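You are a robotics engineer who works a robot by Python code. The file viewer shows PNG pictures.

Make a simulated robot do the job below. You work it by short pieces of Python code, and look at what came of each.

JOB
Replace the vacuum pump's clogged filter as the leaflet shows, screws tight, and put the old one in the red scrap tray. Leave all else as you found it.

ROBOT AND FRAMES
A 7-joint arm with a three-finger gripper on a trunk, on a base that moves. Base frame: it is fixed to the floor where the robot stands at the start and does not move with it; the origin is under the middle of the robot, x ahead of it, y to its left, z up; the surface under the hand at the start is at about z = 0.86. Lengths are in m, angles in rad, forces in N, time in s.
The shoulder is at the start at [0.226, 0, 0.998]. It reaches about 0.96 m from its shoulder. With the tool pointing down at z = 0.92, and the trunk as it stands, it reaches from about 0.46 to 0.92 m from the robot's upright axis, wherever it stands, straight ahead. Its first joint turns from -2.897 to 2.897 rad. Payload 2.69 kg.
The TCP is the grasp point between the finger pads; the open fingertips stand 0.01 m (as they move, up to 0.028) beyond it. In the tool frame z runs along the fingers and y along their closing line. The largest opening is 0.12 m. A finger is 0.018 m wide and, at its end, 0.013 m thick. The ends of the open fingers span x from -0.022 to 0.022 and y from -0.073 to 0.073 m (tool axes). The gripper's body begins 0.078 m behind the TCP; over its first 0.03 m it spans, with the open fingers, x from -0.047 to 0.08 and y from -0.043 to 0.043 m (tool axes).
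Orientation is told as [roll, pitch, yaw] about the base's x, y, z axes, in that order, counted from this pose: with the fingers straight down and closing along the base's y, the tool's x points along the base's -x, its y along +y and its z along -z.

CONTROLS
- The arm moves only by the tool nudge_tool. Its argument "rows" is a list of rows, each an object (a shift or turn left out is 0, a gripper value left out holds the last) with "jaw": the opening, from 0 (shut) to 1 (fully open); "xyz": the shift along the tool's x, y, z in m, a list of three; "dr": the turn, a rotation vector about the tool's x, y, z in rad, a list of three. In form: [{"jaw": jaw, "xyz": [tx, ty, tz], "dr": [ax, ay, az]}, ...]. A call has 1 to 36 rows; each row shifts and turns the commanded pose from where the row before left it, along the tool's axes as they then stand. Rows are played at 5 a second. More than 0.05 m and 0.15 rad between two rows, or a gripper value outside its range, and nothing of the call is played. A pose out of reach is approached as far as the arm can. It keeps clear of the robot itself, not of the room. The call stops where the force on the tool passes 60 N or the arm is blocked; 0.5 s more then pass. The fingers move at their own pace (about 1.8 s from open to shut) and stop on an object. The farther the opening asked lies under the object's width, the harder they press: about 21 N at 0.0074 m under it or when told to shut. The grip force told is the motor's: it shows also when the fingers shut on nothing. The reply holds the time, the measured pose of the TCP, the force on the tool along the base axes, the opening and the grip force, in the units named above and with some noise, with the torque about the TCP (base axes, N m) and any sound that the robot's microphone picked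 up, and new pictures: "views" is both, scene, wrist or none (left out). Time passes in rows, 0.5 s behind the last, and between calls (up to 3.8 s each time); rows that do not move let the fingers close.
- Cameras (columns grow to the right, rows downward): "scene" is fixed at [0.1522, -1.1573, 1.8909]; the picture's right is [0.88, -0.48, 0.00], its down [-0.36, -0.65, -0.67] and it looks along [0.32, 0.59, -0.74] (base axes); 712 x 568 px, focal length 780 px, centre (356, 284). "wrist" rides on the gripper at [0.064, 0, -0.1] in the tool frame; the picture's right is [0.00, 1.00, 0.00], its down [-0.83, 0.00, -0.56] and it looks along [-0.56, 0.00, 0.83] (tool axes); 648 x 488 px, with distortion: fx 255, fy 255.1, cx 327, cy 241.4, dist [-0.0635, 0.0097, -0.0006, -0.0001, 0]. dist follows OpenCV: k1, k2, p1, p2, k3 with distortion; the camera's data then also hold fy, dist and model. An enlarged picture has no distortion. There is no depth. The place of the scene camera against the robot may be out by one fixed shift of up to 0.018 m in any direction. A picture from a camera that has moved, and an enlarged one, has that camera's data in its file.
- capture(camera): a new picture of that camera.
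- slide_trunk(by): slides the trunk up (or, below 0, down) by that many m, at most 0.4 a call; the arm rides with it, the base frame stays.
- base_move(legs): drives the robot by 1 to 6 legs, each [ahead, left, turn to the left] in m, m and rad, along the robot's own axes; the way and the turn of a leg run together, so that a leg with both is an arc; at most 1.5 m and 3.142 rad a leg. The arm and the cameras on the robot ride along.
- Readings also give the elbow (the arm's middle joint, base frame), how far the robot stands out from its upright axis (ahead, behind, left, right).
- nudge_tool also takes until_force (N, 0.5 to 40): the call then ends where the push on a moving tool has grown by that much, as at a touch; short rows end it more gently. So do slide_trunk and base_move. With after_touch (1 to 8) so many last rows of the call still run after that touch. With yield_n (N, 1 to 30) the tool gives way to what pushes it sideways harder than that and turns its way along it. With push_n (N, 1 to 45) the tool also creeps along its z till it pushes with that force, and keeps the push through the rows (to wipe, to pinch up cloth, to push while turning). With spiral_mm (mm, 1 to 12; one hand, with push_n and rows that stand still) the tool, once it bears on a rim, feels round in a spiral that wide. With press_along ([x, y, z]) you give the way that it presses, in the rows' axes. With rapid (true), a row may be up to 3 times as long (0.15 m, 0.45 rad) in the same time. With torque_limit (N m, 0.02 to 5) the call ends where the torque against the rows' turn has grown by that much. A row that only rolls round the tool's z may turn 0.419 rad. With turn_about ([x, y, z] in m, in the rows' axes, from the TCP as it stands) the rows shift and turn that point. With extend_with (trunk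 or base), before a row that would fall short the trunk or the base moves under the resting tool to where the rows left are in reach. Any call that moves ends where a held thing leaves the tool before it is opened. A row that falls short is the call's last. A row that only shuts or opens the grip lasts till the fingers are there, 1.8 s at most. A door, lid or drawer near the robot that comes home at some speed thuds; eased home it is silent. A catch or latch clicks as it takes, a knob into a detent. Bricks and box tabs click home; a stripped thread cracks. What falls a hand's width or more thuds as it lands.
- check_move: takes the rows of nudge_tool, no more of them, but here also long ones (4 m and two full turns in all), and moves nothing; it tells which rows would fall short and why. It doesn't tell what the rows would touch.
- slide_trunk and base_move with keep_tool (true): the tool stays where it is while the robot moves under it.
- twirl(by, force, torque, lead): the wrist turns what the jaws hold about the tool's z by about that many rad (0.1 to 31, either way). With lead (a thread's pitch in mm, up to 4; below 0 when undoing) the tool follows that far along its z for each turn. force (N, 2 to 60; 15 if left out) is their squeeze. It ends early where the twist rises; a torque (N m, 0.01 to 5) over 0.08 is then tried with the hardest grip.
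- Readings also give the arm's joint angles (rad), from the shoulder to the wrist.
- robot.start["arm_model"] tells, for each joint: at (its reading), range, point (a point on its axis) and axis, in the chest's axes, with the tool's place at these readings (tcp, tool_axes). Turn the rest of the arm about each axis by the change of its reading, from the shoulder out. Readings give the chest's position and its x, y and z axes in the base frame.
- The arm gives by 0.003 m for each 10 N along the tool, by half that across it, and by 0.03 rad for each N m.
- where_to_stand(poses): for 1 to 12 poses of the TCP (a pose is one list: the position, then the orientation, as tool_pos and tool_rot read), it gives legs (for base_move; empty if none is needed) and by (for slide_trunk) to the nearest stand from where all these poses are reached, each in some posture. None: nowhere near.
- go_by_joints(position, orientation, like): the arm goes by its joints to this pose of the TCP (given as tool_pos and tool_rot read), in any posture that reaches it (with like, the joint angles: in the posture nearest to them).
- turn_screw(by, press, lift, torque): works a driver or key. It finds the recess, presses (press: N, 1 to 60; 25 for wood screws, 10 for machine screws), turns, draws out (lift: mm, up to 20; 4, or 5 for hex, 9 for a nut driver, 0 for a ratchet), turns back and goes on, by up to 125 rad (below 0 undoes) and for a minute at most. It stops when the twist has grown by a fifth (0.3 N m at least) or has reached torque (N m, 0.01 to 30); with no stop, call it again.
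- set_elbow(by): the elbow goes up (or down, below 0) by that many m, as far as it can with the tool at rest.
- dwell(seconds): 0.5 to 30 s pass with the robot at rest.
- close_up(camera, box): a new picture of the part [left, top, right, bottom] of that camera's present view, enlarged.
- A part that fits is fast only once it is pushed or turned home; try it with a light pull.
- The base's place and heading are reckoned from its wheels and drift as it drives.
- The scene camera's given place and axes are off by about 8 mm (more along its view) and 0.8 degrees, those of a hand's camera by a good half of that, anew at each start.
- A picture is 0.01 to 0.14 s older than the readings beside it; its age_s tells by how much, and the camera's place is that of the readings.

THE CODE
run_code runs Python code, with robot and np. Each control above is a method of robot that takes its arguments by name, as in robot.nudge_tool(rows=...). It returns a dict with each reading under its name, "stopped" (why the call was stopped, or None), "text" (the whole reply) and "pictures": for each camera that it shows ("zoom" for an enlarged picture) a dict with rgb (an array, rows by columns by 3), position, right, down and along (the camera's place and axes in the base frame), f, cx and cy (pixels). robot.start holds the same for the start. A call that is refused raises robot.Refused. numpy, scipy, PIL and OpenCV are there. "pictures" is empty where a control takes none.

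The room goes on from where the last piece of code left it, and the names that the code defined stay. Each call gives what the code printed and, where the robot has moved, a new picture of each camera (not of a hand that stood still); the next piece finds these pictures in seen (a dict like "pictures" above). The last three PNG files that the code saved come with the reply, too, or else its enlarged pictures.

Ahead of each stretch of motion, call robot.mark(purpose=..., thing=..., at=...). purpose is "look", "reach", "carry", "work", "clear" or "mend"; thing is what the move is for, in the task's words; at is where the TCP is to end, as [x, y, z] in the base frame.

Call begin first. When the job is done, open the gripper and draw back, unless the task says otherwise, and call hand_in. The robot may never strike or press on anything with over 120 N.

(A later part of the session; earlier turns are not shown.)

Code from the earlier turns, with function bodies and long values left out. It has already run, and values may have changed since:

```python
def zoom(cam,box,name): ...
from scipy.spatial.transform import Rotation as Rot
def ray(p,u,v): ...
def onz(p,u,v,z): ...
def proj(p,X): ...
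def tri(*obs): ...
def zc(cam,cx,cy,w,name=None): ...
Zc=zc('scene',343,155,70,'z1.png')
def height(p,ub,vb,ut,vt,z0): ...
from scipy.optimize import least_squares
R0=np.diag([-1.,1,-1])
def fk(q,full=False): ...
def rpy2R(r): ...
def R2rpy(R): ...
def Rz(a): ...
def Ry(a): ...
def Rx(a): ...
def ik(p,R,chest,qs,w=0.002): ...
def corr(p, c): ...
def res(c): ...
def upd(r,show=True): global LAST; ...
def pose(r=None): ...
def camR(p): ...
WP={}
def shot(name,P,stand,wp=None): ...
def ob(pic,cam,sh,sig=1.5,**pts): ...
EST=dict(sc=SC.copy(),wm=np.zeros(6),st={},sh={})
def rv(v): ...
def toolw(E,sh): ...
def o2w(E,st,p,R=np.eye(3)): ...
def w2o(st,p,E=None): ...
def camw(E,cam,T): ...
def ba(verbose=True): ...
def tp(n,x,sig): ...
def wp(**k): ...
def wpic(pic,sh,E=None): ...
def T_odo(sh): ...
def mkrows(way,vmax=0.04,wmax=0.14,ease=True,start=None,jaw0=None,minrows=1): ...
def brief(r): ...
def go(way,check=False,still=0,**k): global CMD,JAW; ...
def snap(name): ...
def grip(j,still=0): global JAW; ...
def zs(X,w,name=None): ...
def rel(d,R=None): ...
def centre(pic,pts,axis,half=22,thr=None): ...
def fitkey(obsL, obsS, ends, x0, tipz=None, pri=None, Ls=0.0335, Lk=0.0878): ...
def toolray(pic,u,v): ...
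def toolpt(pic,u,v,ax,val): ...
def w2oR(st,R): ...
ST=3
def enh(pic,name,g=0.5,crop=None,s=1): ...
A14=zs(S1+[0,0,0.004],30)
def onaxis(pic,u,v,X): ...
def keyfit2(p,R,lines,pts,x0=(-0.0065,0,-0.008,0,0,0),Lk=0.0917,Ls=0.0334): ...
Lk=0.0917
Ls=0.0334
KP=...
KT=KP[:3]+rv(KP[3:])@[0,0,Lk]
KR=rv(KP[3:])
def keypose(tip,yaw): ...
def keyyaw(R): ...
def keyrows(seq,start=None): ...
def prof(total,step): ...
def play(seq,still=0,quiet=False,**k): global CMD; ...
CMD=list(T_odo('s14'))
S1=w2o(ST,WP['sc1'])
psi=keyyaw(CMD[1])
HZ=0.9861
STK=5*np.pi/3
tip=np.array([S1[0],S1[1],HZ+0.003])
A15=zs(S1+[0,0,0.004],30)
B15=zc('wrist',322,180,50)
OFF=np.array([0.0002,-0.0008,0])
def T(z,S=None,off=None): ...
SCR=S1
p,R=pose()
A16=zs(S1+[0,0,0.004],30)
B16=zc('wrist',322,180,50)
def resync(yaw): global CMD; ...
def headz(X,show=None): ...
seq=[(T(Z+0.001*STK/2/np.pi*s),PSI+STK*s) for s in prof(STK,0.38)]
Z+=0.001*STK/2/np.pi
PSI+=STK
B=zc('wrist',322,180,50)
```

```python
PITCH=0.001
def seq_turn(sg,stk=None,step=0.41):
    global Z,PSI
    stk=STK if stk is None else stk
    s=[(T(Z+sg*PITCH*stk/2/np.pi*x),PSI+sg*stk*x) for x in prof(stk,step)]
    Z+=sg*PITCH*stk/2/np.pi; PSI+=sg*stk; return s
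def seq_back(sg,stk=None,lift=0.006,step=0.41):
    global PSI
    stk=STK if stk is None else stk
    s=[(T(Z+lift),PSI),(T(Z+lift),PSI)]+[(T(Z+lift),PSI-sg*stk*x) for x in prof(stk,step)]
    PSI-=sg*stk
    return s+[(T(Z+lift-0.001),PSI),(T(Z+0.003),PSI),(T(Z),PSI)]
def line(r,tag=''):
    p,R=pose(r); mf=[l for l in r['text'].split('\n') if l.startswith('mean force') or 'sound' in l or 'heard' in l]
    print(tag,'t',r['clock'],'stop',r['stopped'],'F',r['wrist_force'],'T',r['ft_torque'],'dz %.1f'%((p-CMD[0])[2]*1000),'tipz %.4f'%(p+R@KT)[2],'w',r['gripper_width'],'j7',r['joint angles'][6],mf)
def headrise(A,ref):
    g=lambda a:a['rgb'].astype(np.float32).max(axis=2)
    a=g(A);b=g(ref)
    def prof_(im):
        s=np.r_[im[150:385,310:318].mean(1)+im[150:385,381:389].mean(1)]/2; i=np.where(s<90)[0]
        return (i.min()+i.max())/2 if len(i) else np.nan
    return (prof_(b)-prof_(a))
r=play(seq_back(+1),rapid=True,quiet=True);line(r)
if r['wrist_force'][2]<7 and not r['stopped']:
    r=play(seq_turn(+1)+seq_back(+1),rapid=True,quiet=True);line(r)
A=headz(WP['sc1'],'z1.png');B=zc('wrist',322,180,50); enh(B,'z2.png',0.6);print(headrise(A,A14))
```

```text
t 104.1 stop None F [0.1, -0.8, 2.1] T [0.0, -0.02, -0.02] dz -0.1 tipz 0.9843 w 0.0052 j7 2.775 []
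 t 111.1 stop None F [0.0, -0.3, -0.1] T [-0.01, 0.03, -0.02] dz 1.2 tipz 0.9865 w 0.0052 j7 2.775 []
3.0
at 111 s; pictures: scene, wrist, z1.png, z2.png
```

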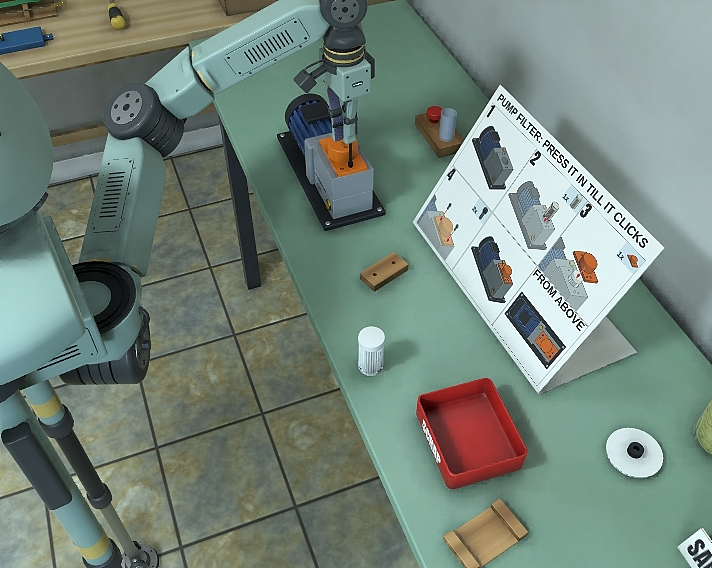

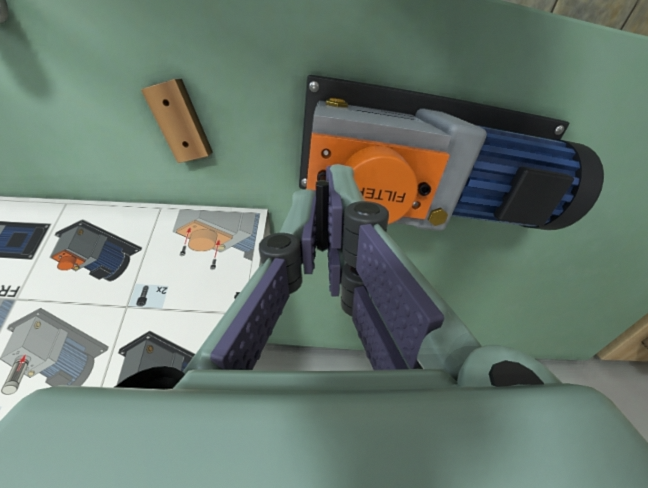

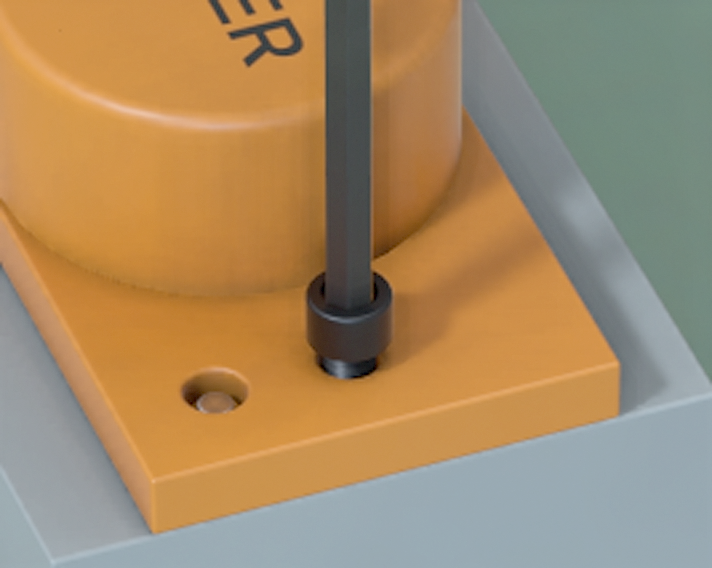

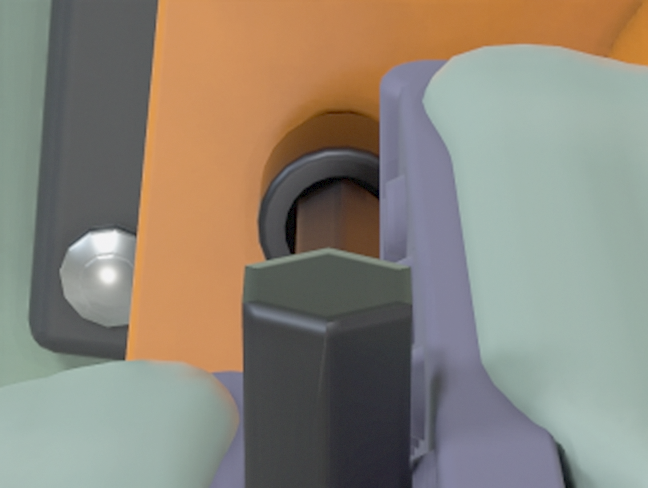

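```python
def seq_back(sg,stk=None,lift=0.0055,step=0.41):
    global PSI
    stk=STK if stk is None else stk
    s=[(T(Z+lift),PSI),(T(Z+lift),PSI)]+[(T(Z+lift),PSI-sg*stk*x) for x in prof(stk,step)]
    PSI-=sg*stk
    return s
def setin(f=3,extra=0.003):
    """lower till it bears; returns the tip's height less the expected"""
    global Z
    z=(CMD[0]+CMD[1]@KT)[2]; n=int(np.ceil((z-(Z-extra))/0.002))
    r=play([(T(v),PSI) for v in np.linspace(z,Z-extra,n+1)[1:]],until_force=f,quiet=True)
    zn=resync(PSI); d=zn-Z; p,R=pose(r)
    print('  in: touched',bool(r['stopped']),'tipz %.4f'%zn,'d %.1f'%(d*1000),'F',r['wrist_force'],'xy',((p+R@KT-T(0))[:2]*1000).round(1),'rot',(Rot.from_matrix(R@CMD[1].T).as_rotvec()*1000).round(0),'t',r['clock'])
    if d<0.0017 and r['stopped']: Z=zn; return True
    return False
def headv(A):
    im=A['rgb'].astype(np.float32); s=im[150:385,311:316,0].mean(1); i=np.where(s<80)[0]; return 150+(i.min()+i.max())/2
print(headv(A14),headv(A))
for i in range(3):
    if not setin(): break
    r=play(seq_turn(+1)+seq_back(+1),rapid=True,quiet=True);line(r)
    A=headz(WP['sc1'],'z1.png');print('   head v',headv(A))
    if r['stopped']: break
B=zc('wrist',322,180,50); enh(B,'z2.png',0.6)
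```

```text
325.5 314.0
  in: touched True tipz 0.9854 d 0.2 F [-0.9, -1.2, 1.4] xy [-0.6 -0.7] rot [-2. -3. -2.] t 112.2
 t 118.7 stop None F [-0.3, -0.1, 0.1] T [-0.03, 0.02, -0.01] dz 1.6 tipz 0.9934 w 0.0052 j7 2.789 []
   head v 307.5
  in: touched True tipz 0.9861 d -0.1 F [0.7, 0.2, 0.4] xy [-0.6  0.3] rot [-4. -2. -4.] t 120.4
 t 126.8 stop None F [0.4, 0.2, 0.4] T [0.03, 0.0, 0.03] dz 0.5 tipz 0.9929 w 0.0052 j7 2.784 []
   head v 310.5
  in: touched True tipz 0.9860 d -0.9 F [-0.3, -0.1, 0.0] xy [-0.3 -0.1] rot [-4. -2. -7.] t 128.5
 t 134.9 stop None F [0.4, -0.6, 0.7] T [0.01, -0.02, 0.04] dz 0.7 tipz 0.9930 w 0.0052 j7 2.791 []
   head v 311.0
at 135 s; pictures: scene, wrist, z1.png, z2.png
```

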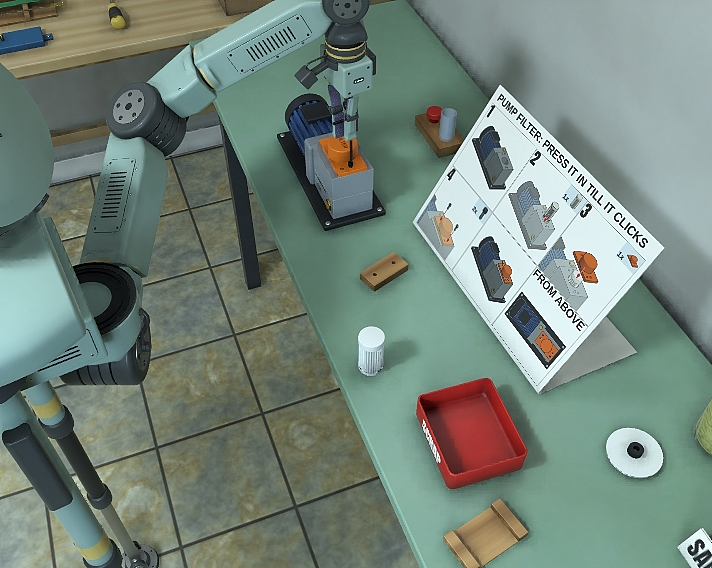

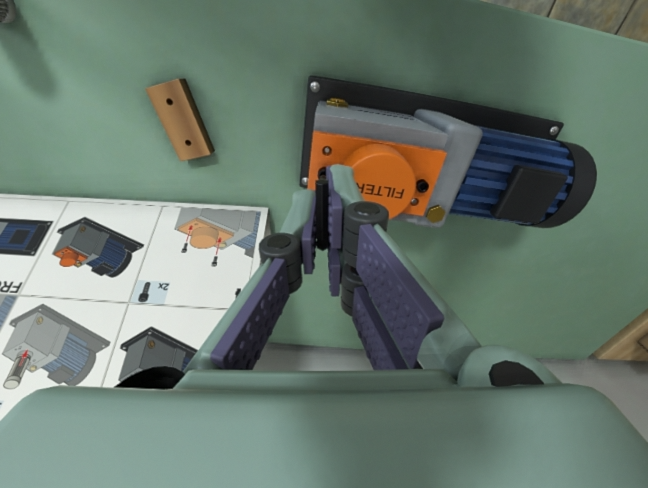

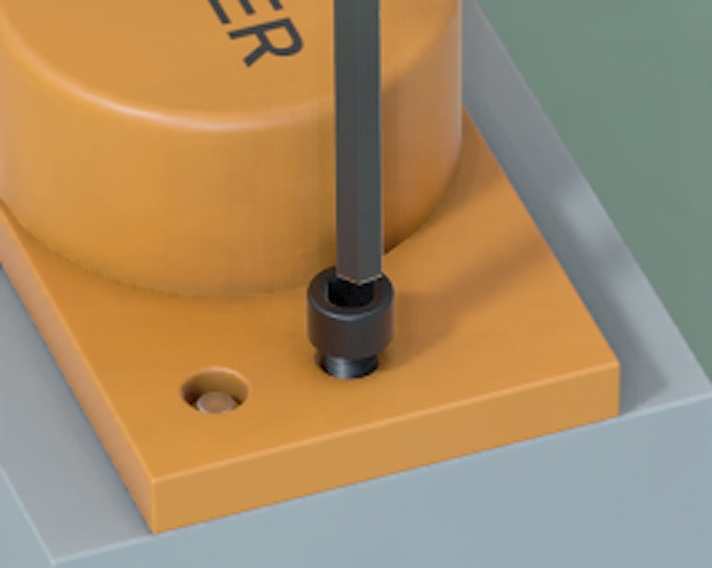

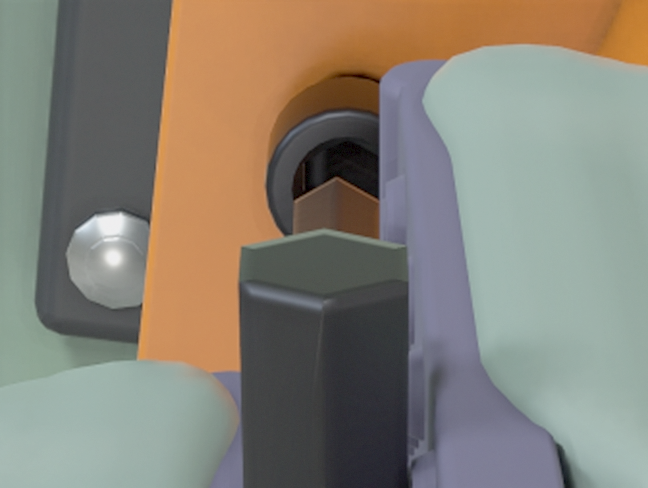

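```python
W17=snap('s17')
def refit(sh,A,B,tipS,tipW,se1,se2,rows=(12,80,150,220),u0=None):
    global KP,KR,KT
    p,R=toolw(EST,sh);As=wpic(A,None);Bw=wpic(B,sh)
    l1=centre(A,[(tipS[0],v) for v in rows],0,34)
    KP=keyfit2(p,R,[(As,*a[:2],2) for a in l1],[(As,*tipS,(0,0,Lk)),(Bw,*tipW,(0.0029,0,Lk)),(Bw,*se1,(Ls,0,0.0029)),(Bw,*se2,(Ls,0,-0.0029))],x0=KP)
    KR=rv(KP[3:]);KT=KP[:3]+KR@[0,0,Lk]
Wp17=zc('wrist',380,180,160,'z1.png')
def handfit(B,tipW,se1,se2,Lk=Lk):
    # key in the pads' plane from the hand camera alone
    def f(x):
        K=rv([x[4],x[2],x[5]]);c=np.array([x[0],x[3],x[1]]);r=[]
        for uv,X in((tipW,(0.0029,0,Lk)),(se1,(Ls,0,0.0029)),(se2,(Ls,0,-0.0029))):
            o,d=toolray(B,*uv);r+=list(np.cross(c+K@X-o,d))
        r+=[(x[0]-KP[0])*0.2,(x[1]-KP[2])*0.1,x[3]*0.3,x[5]*0.005]
        return np.array(r)*1000
    s=least_squares(f,[KP[0],KP[2],KP[4],0,0,0],x_scale=.001);x=s.x
    k=np.array([x[0],x[3],x[1],x[4],x[2],x[5]]);print('hand only',k,k[:3]+rv(k[3:])@[0,0,Lk],s.fun.round(2));return k
handfit(B,(336,178),(326,229),(325,298))
refit('s17',A,B,(359.5,268),(336,178),(326,229),(325,298))
```

```text
hand only [-0.0066  0.0001 -0.008   0.0047  0.0119  0.0106] [-0.0055 -0.0003  0.0837] [-0.    0.   -0.    0.   -0.06 -0.   -0.01  0.06 -0.    0.02  0.03  0.03  0.05]
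res [-0.39 -0.32 -0.22 -0.21 -0.51  0.36  0.08 -0.12 -1.14 -0.03  0.   -0.21  0.01 -0.   -0.02  0.    0.26  0.07 -0.02  0.02]
corner [-0.0064  0.0005 -0.0079] rot [ 0.0075  0.0226 -0.002 ] tip [-0.0043 -0.0002  0.0838]
at 135 s; pictures: z1.png
```

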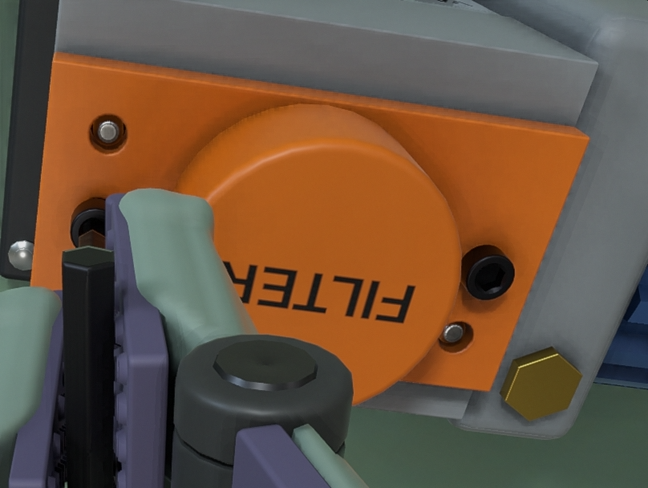

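```python
ob(Wp17,'w','s17',1.5,dw1=(108.5,134.5),dw2=(455.5,336.5),sc2=(490.5,277),cA=(53,63),cD=(589,139),cC=(490,390))
ba(); print(EST['sh']['s17'])
KP=handfit(B,(336,178),(326,229),(325,298))
refit('s17',A,B,(359.5,268),(336,178),(326,229),(325,298))
S1=w2o(ST,WP['sc1']);S2=w2o(ST,WP['sc2']);print(S1,S2)
print(CMD[0]-T_odo('s17')[0],Rot.from_matrix(T_odo('s17')[1]@CMD[1].T).as_rotvec())
Cc=wpic(Zc,None); ctr=(WP['sc1']+WP['sc2'])/2
print('dome top',onaxis(Cc,352,158,ctr), 'dia',np.linalg.norm(onz(Cc,201,165,1.007)-onz(Cc,504,160,1.007)))
```

```text
rms 0.26 0.39 sc [-0.0088  0.0022  0.     -0.0212 -0.0055 -0.0059] wm [-0.0051  0.0002  0.     -0.0029  0.0018 -0.    ] st {1: array([ 0.0008, -0.001 ,  0.0016]), 2: array([ 0.    , -0.0021,  0.0008]), 3: array([ 0.001 , -0.0009,  0.0044])}
bad []
[-0.0001  0.0007  0.001  -0.0012  0.     -0.    ]
hand only [-0.0065  0.0001 -0.008   0.0042  0.0127  0.0107] [-0.0054 -0.0003  0.0837] [-0.    0.   -0.    0.   -0.07 -0.   -0.01  0.06 -0.   -0.03 -0.01  0.03  0.05]
res [ 0.01  0.    0.04 -0.02  0.02 -0.04 -0.03  0.    0.08  0.    0.01 -0.05  0.    0.02  0.06  0.01  0.04  0.04  0.1   0.01]
corner [-0.0068  0.0001 -0.0074] rot [0.0041 0.0122 0.0104] tip [-0.0057 -0.0003  0.0843]
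[ 0.6396 -0.2122  0.9849] [ 0.6501 -0.1333  0.9849]
[-0.0004 -0.0001 -0.001 ] [-0.0009  0.0041 -0.0031]
dome top (np.float64(1.003513193939693), array([ 0.0001, -0.    ])) dia 0.05329447179970175
at 135 s; pictures: none, as the robot has not moved
```

```python
CMD=list(T_odo('s17')); OFF=np.zeros(3)
pyaw=np.arctan2(*(S2-S1)[1::-1])-np.pi/2
SCR=S2; HZ=0.9849; PSI2=pyaw-2*np.pi+np.pi/3
tip0=CMD[0]+CMD[1]@KT
way=[keypose([tip0[0],tip0[1]+0.002,1.011],PSI+0.1),keypose([S2[0],S2[1]-0.003,1.011],PSI2-0.1),keypose(T(HZ+0.003),PSI2)]
go(way,check=True,vmax=0.022)
robot.mark(purpose='reach',thing='second cover screw',at=[float(v) for v in way[-1][0]])
r=go(way,vmax=0.022,still=1); PSI=PSI2
W18=snap('s18');B18=zc('wrist',322,180,50); enh(B18,'z2.png',0.6);A18=zs(S2+[0,0,0.025],40,'z1.png'); Wp18=zc('wrist',290,150,160,'z3.png')
```

```text
9 rows every row is in reach
t 137.1 stop None pos [ 0.6458 -0.1383  1.073 ] rot [0.001, -0.014, 0.923] F [-0.3, 0.7, 0.1] T [0.03, 0.01, -0.03] w 0.0052 g 19.2 
 q [-1.089, 2.019, 1.337, 1.087, 1.272, 1.962, 2.11] dev mm [-0.3  0.4  0.9] mrad [-0.4 -3.6 -2.9]
  ["joints allow a turn about the tool's z of: [0.873, -5.061]"]
at 137 s; pictures: scene, wrist, z2.png, z1.png, z3.png
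```

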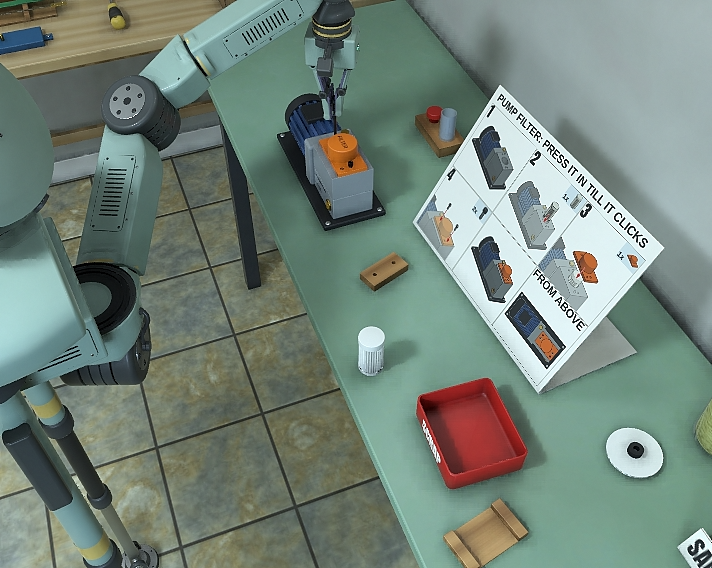

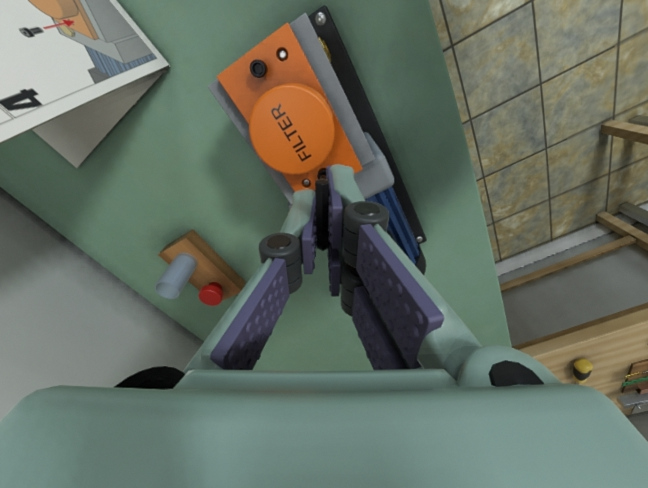

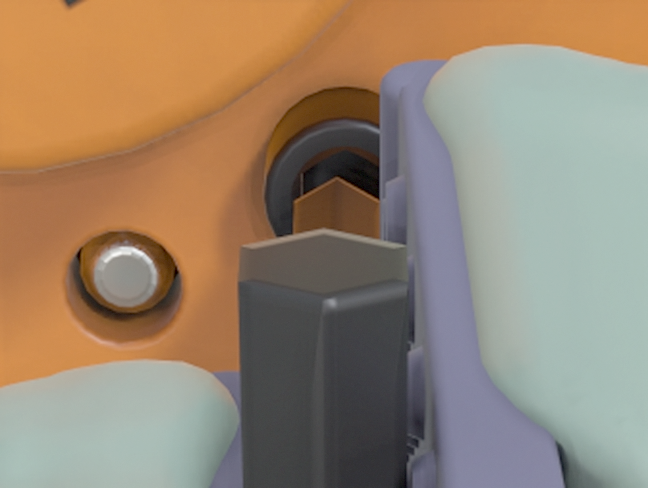

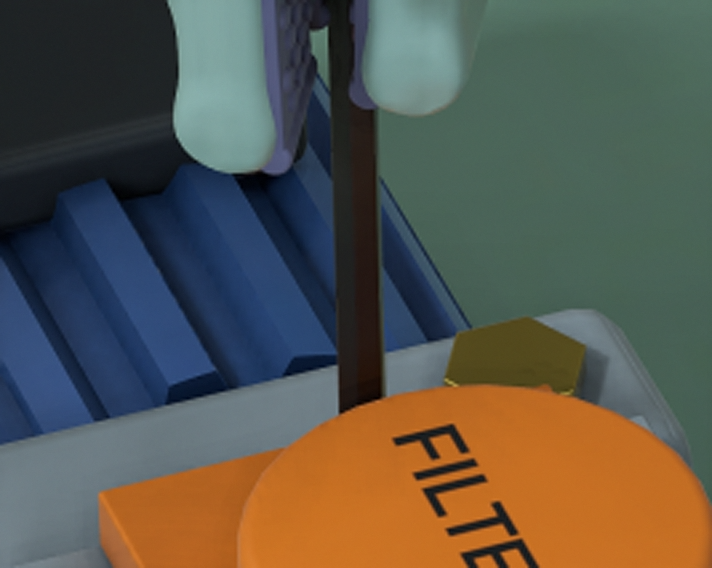

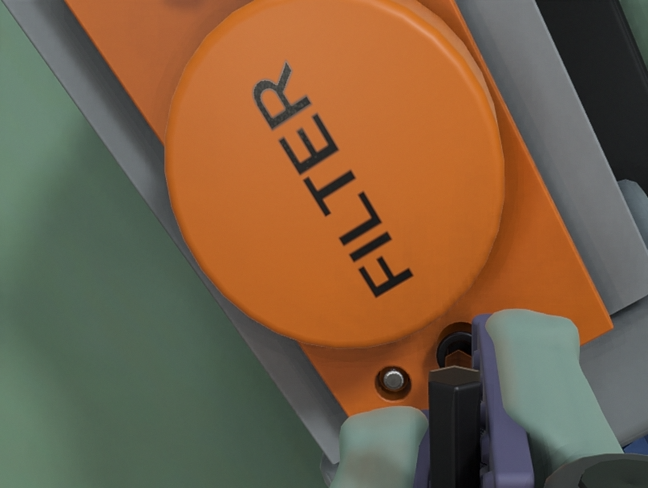

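```python
def headoff(B,uv,h):
    """offset (base axes) from the tip to the head's middle, the head lying h under the tip"""
    X=toolpt(B,*uv,2,KT[2]+h); d=CMD[1]@(X-KT); d[2]=0; return d
d=headoff(B18,(344,192),0.0039);print(d*1000)
OFF=OFF+d; Z=HZ-0.003
play([(T(HZ+0.0015),PSI)],quiet=True)
ok=setin()
B=zc('wrist',322,180,50); enh(B,'z1.png',0.6)
```

```text
[-0.8128 -0.2784  0.    ]
  in: touched True tipz 0.9828 d 0.9 F [0.1, -0.4, 0.5] xy [1.7 1.6] rot [ 3. -4. -5.] t 139.1
at 139 s; pictures: scene, wrist, z1.png
```

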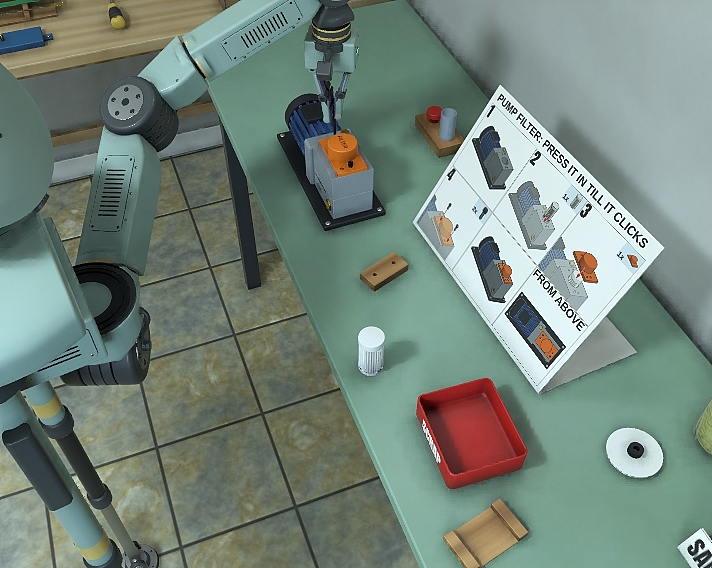

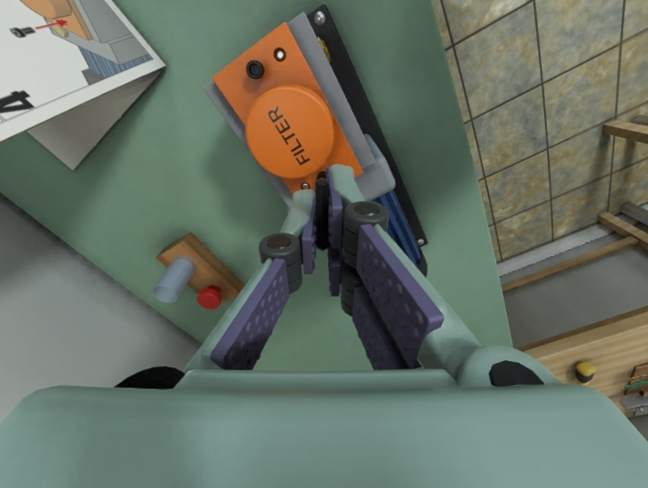

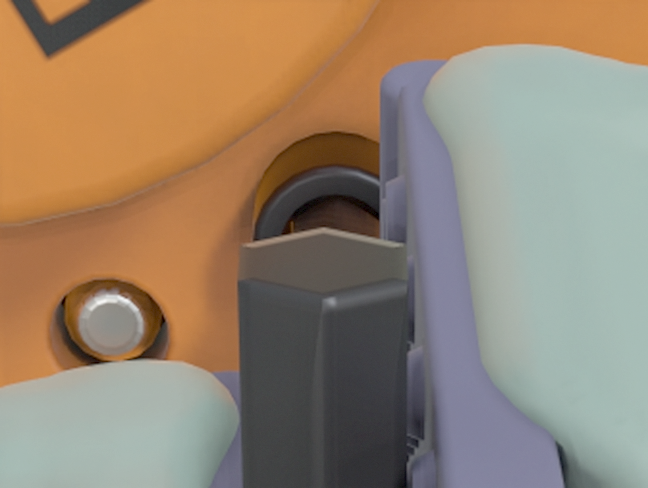

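```python
robot.mark(purpose='work',thing='second cover screw',at=[float(v) for v in CMD[0]])
PSI_start=PSI; Z-=0.001
for i in range(5):
    PSI+=0.07
    r=play([(T(Z),PSI)],quiet=True);line(r,'%.2f'%(PSI-PSI_start)); print('     yaw lag',Rot.from_matrix(pose()[1]@CMD[1].T).as_rotvec().round(3),r['grasp_force'])
    if abs(r['ft_torque'][2])>0.7 or (i>=2 and abs(r['ft_torque'][2])<0.08): break
B=zc('wrist',322,180,50); enh(B,'z1.png',0.6)
```

```text
0.07 t 139.8 stop None F [0.2, 0.1, 1.9] T [0.0, -0.03, -0.03] dz -1.4 tipz 0.9804 w 0.0052 j7 2.028 []
     yaw lag [ 0.002 -0.006  0.   ] 19.7
0.14 t 140.5 stop None F [1.2, 1.2, 2.7] T [0.02, -0.06, -0.06] dz -1.4 tipz 0.9804 w 0.0052 j7 1.967 []
     yaw lag [-0.001 -0.008 -0.006] 19.8
0.21 t 141.2 stop None F [1.6, 2.1, 2.7] T [0.01, -0.05, -0.09] dz -0.7 tipz 0.9811 w 0.0052 j7 1.895 []
     yaw lag [ 0.001 -0.005 -0.003] 19.5
0.28 t 141.7 stop None F [1.4, 1.1, 3.4] T [0.03, -0.06, -0.02] dz -0.7 tipz 0.9811 w 0.0052 j7 1.826 []
     yaw lag [ 0.001 -0.01  -0.003] 19.8
at 142 s; pictures: scene, wrist, z1.png
```

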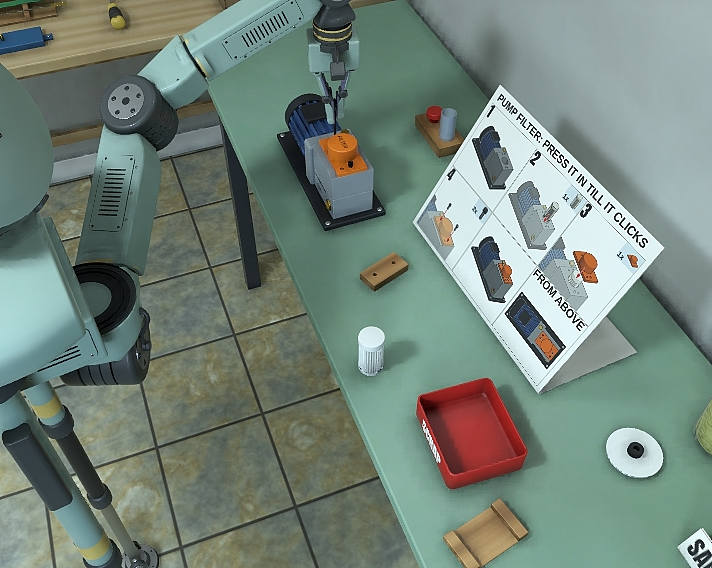

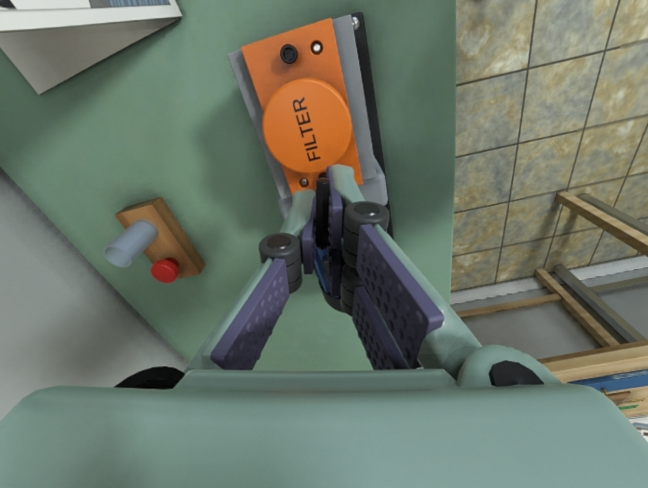

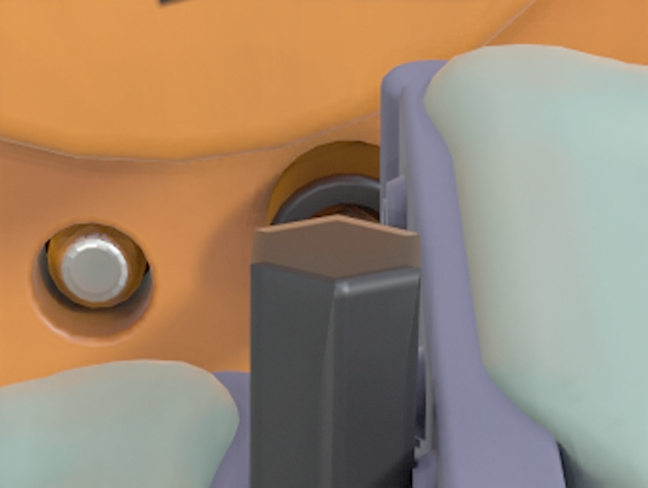

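```python
def handfit2(B,head,se1,se2,depth=0.0033):
    def f(x):
        K=rv([x[4],x[2],x[5]]);c=np.array([x[0],x[3],x[1]]);r=[]
        for uv,X in((head,(0,0,Lk-depth)),(se1,(Ls,0,0.0029)),(se2,(Ls,0,-0.0029))):
            o,d=toolray(B,*uv);r+=list(np.cross(c+K@X-o,d))
        r+=[(x[0]-KP[0])*0.2,(x[1]-KP[2])*0.1,x[3]*0.3,x[5]*0.005]
        return np.array(r)*1000
    s=least_squares(f,[KP[0],KP[2],KP[4],0,0,0],x_scale=.001);x=s.x
    k=np.array([x[0],x[3],x[1],x[4],x[2],x[5]]);print('hand only',k,k[:3]+rv(k[3:])@[0,0,Lk],s.fun.round(2));return k
def setkey(k):
    global KP,KR,KT
    KP=k;KR=rv(k[3:]);KT=k[:3]+KR@[0,0,Lk]
k=handfit2(B,(346,248),(337,215),(336,277))
print('tip by readings',pose()[0]+pose()[1]@(k[:3]+rv(k[3:])@[0,0,Lk])-S2, 'cmd',CMD[0]+CMD[1]@(k[:3]+rv(k[3:])@[0,0,Lk])-S2, OFF)
```

```text
hand only [-0.0065  0.0002 -0.0068 -0.0018  0.0067  0.0182] [-0.0059  0.0003  0.0849] [-0.    0.01 -0.    0.01 -0.12  0.   -0.02  0.12 -0.01  0.05  0.06  0.05  0.09]
tip by readings [-0.0001  0.0007 -0.0044] cmd [-0.0013  0.0002 -0.0037] [-0.0008 -0.0003  0.    ]
at 142 s; pictures: none, as the robot has not moved
```

```python
k[5]=0.01;k[3]=0.002;setkey(k);OFF=np.array([-0.0006,0.0005,0]);Z=(CMD[0]+CMD[1]@KT)[2]
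seq=[(T(Z+0.00001*i),PSI+0.07*i) for i in range(1,11)]
r=play(seq,torque_limit=0.25,quiet=True);line(r);print(keyyaw(pose()[1])-2*np.pi-PSI_start)
if not r['stopped']: PSI=seq[-1][1]
B=zc('wrist',322,180,50); enh(B,'z1.png',0.6)
```

```text
t 144.0 stop None F [-0.5, 1.0, 3.2] T [0.1, 0.07, -0.01] dz -1.4 tipz 0.9798 w 0.0052 j7 1.155 []
0.9794764928305186
at 144 s; pictures: scene, wrist, z1.png
```

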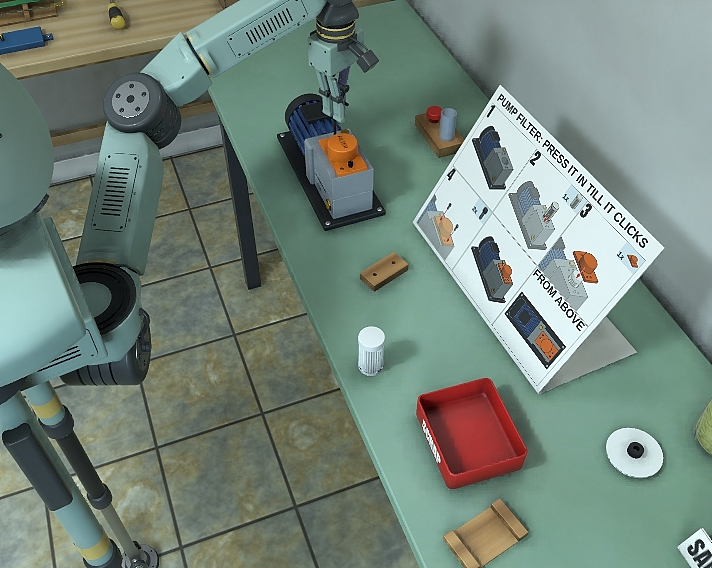

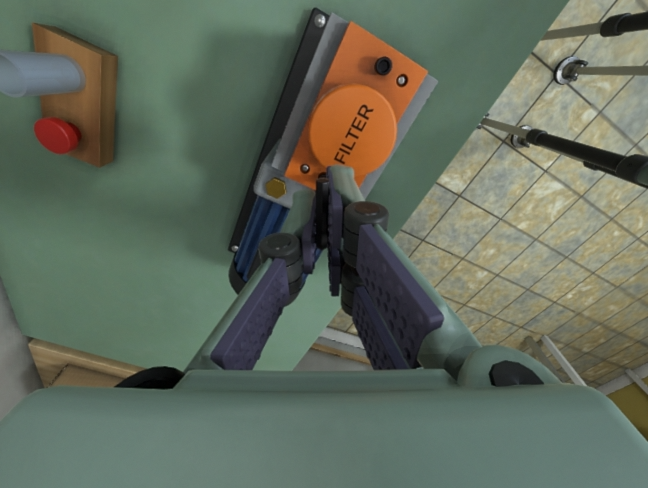

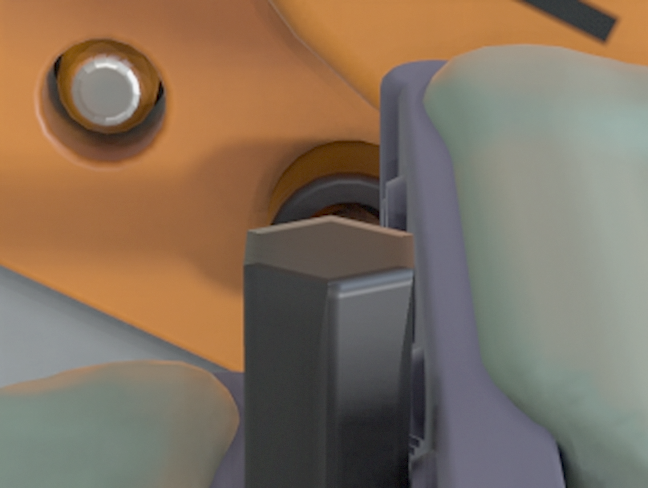

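```python
Z=resync(PSI)
r=play(seq_turn(+1,stk=-0.80-PSI)+seq_back(+1),rapid=True,quiet=True);line(r)
B=zc('wrist',322,180,50); enh(B,'z1.png',0.6)
```

```text
t 149.6 stop None F [0.0, 0.0, -0.5] T [-0.02, 0.01, -0.02] dz -0.9 tipz 0.9850 w 0.0052 j7 2.773 []
at 150 s; pictures: scene, wrist, z1.png
```

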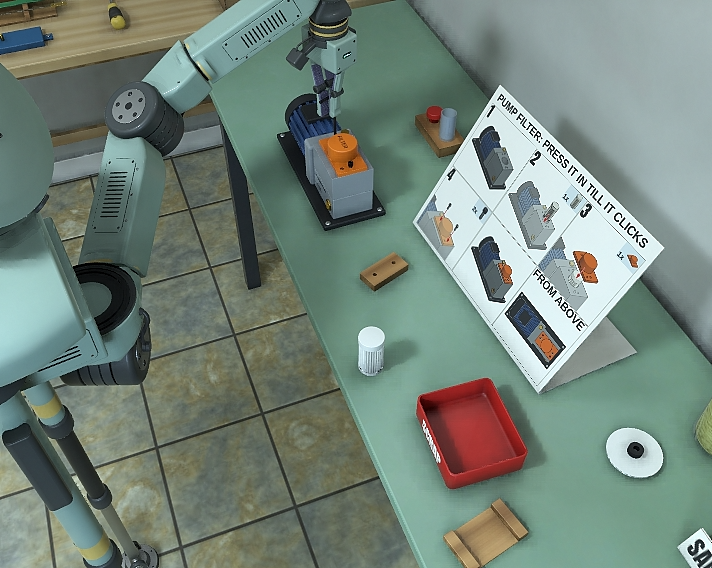

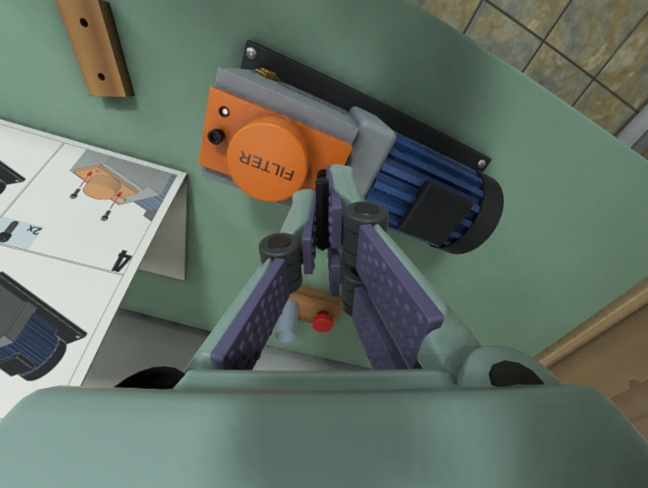

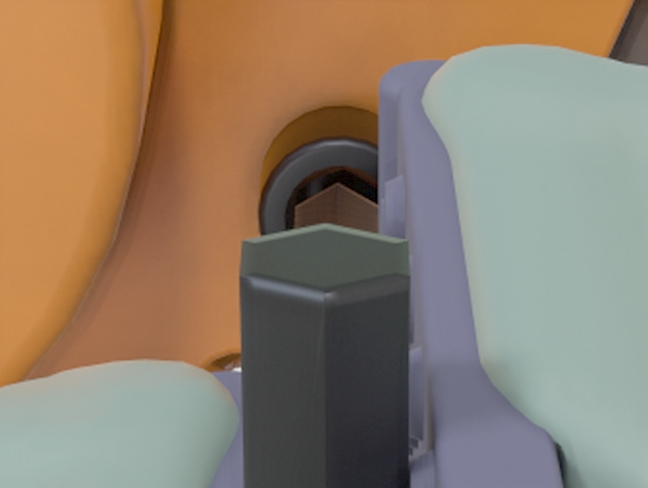

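```python
d=headoff(B,(339,210),0.002);print(d*1000);OFF=OFF+d*0.7
def cycle(sg,n,name='z%d.png'):
    for i in range(n):
        if not setin(): return False
        r=play(seq_turn(sg)+seq_back(sg,lift=0.006),rapid=True,quiet=True);line(r)
        B=zc('wrist',322,180,50); enh(B,name%(i%3+1),0.6)
        if r['stopped']: return False
    return B
Z+=0.0005
B=cycle(+1,3)
```

```text
[-0.3032 -0.1883  0.    ]
  in: touched True tipz 0.9824 d 1.5 F [-0.1, 0.8, 1.2] xy [0.4 0.4] rot [ 2. -1. -0.] t 151.1
 t 157.5 stop None F [0.2, 0.0, -0.3] T [0.02, -0.03, 0.02] dz 0.6 tipz 0.9898 w 0.0052 j7 2.777 []
  in: touched True tipz 0.9834 d 0.2 F [0.7, -0.1, 0.9] xy [ 0.9 -1. ] rot [2. 2. 4.] t 159.2
 t 165.7 stop None F [0.2, -0.6, 0.2] T [0.05, 0.02, 0.0] dz -1.6 tipz 0.9886 w 0.0052 j7 2.77 []
  in: touched True tipz 0.9816 d -2.6 F [0.8, 0.4, 0.7] xy [1.9 0.4] rot [ 1. -4.  1.] t 167.3
 t 173.8 stop None F [-0.8, -0.3, -0.1] T [0.01, -0.03, -0.01] dz 1.5 tipz 0.9900 w 0.0052 j7 2.768 []
at 174 s; pictures: scene, wrist, z1.png, z2.png, z3.png
```

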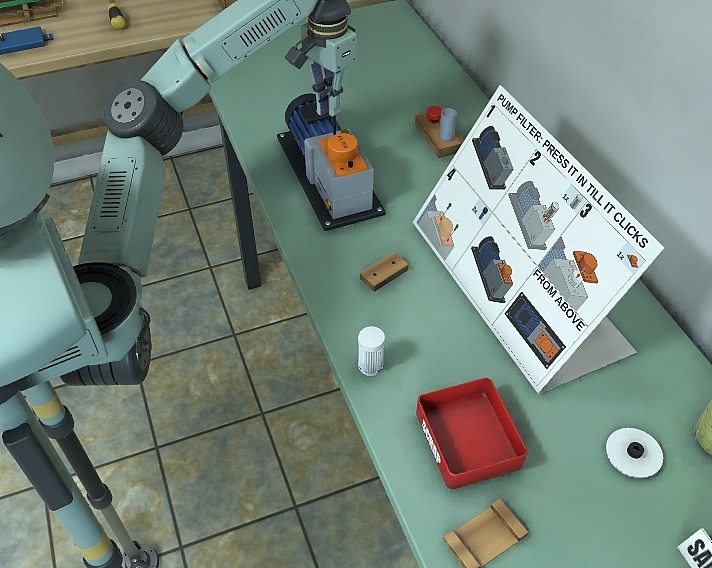

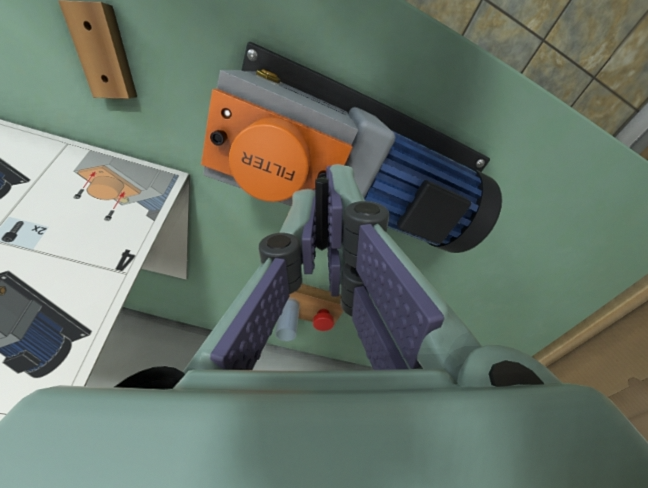

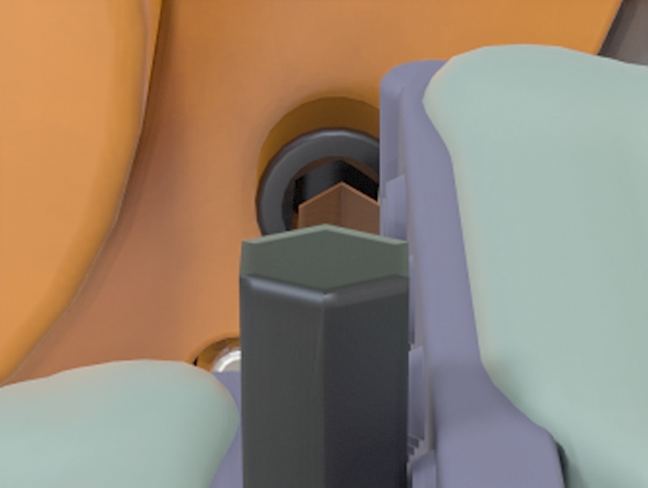

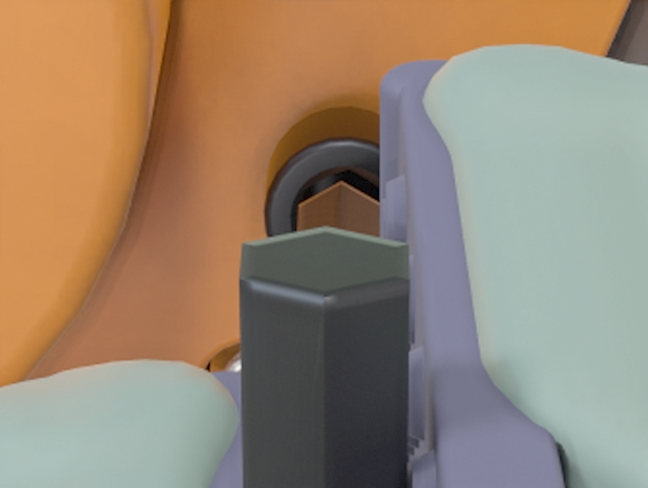

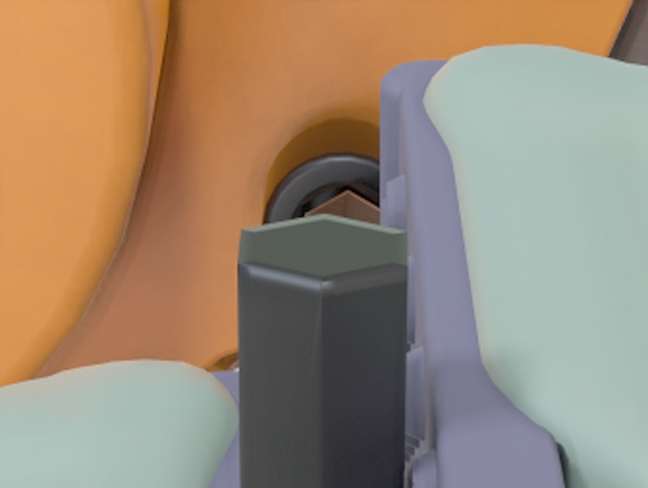

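```python
W19=snap('s19'); Wp19=zc('wrist',275,150,180,'z1.png')
k=handfit(B,(348,191),(325,215),(324,279))
```

```text
hand only [-0.0066  0.0001 -0.0068 -0.0037  0.0006  0.0097] [-0.0066  0.0004  0.0849] [-0.    0.   -0.    0.02 -0.08  0.01 -0.03  0.07 -0.01 -0.02 -0.    0.03  0.05]
at 174 s; pictures: z1.png
```

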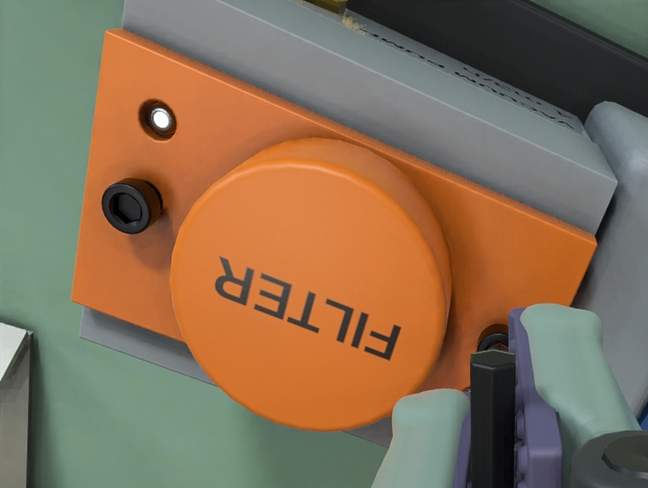

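```python
ob(Wp19,'w','s19',1.5,dw1=(157.5,119),cA=(105,31),cB=(71,301),cD=(597,244))
ba()
Kp=wpic(Wp19,'s19');Bw=wpic(B,'s19')
print('screw1',onaxis(Kp,126.5,208,WP['sc1']),'screw2',onaxis(Bw,345,226,WP['sc2']))
p,R=T_odo('s19'); kt=k[:3]+rv(k[3:])@[0,0,Lk]; print('tip',p+R@kt-S2,EST['sh']['s19'])
```

```text
rms 0.26 0.39 sc [-0.0089  0.002  -0.     -0.0213 -0.0052 -0.0059] wm [-0.0051 -0.0003  0.0002 -0.0029  0.0019  0.0001] st {1: array([ 0.0008, -0.001 ,  0.0016]), 2: array([ 0.    , -0.0019,  0.0008]), 3: array([ 0.0008, -0.0006,  0.0035])}
bad []
screw1 (np.float64(0.9897865716996258), array([-0.0004, -0.0004])) screw2 (np.float64(0.9877720976341924), array([-0.    ,  0.0001]))
tip [-0.0002  0.0001  0.005 ] [ 0.0005 -0.0001 -0.0005  0.      0.0004 -0.0001]
at 174 s; pictures: none, as the robot has not moved
```

```python
setkey(k); CMD=list(T_odo('s19')); OFF=np.zeros(3); PSI=keyyaw(CMD[1])-2*np.pi; print(PSI)
Z=0.9878-0.0031
B=cycle(+1,1)
if B is not False and setin():
    s=seq_turn(+1); s+=[(T(Z+0.003),PSI),(T(Z+0.007),PSI)]
    r=play(s,rapid=True,quiet=True,still=1);line(r)
    W20=snap('s20');B=zc('wrist',322,180,50); enh(B,'z2.png',0.6);Wp20=zc('wrist',330,150,180,'z3.png')
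```

```text
-6.0341235375656375
  in: touched True tipz 0.9836 d -1.1 F [0.4, 0.3, 1.2] xy [0.7 0. ] rot [-1.  5. -2.] t 175.5
 t 182.0 stop None F [-0.7, 0.0, -0.2] T [0.02, 0.0, -0.01] dz 1.5 tipz 0.9919 w 0.0052 j7 2.784 []
  in: touched True tipz 0.9850 d 0.6 F [0.4, 0.2, 0.4] xy [-1.  -1.6] rot [-3.  5. -2.] t 183.8
 t 187.3 stop None F [-0.1, 0.4, -0.6] T [-0.01, 0.0, 0.0] dz 0.5 tipz 0.9933 w 0.0052 j7 -2.368 []
at 187 s; pictures: scene, wrist, z1.png, z2.png, z3.png
```

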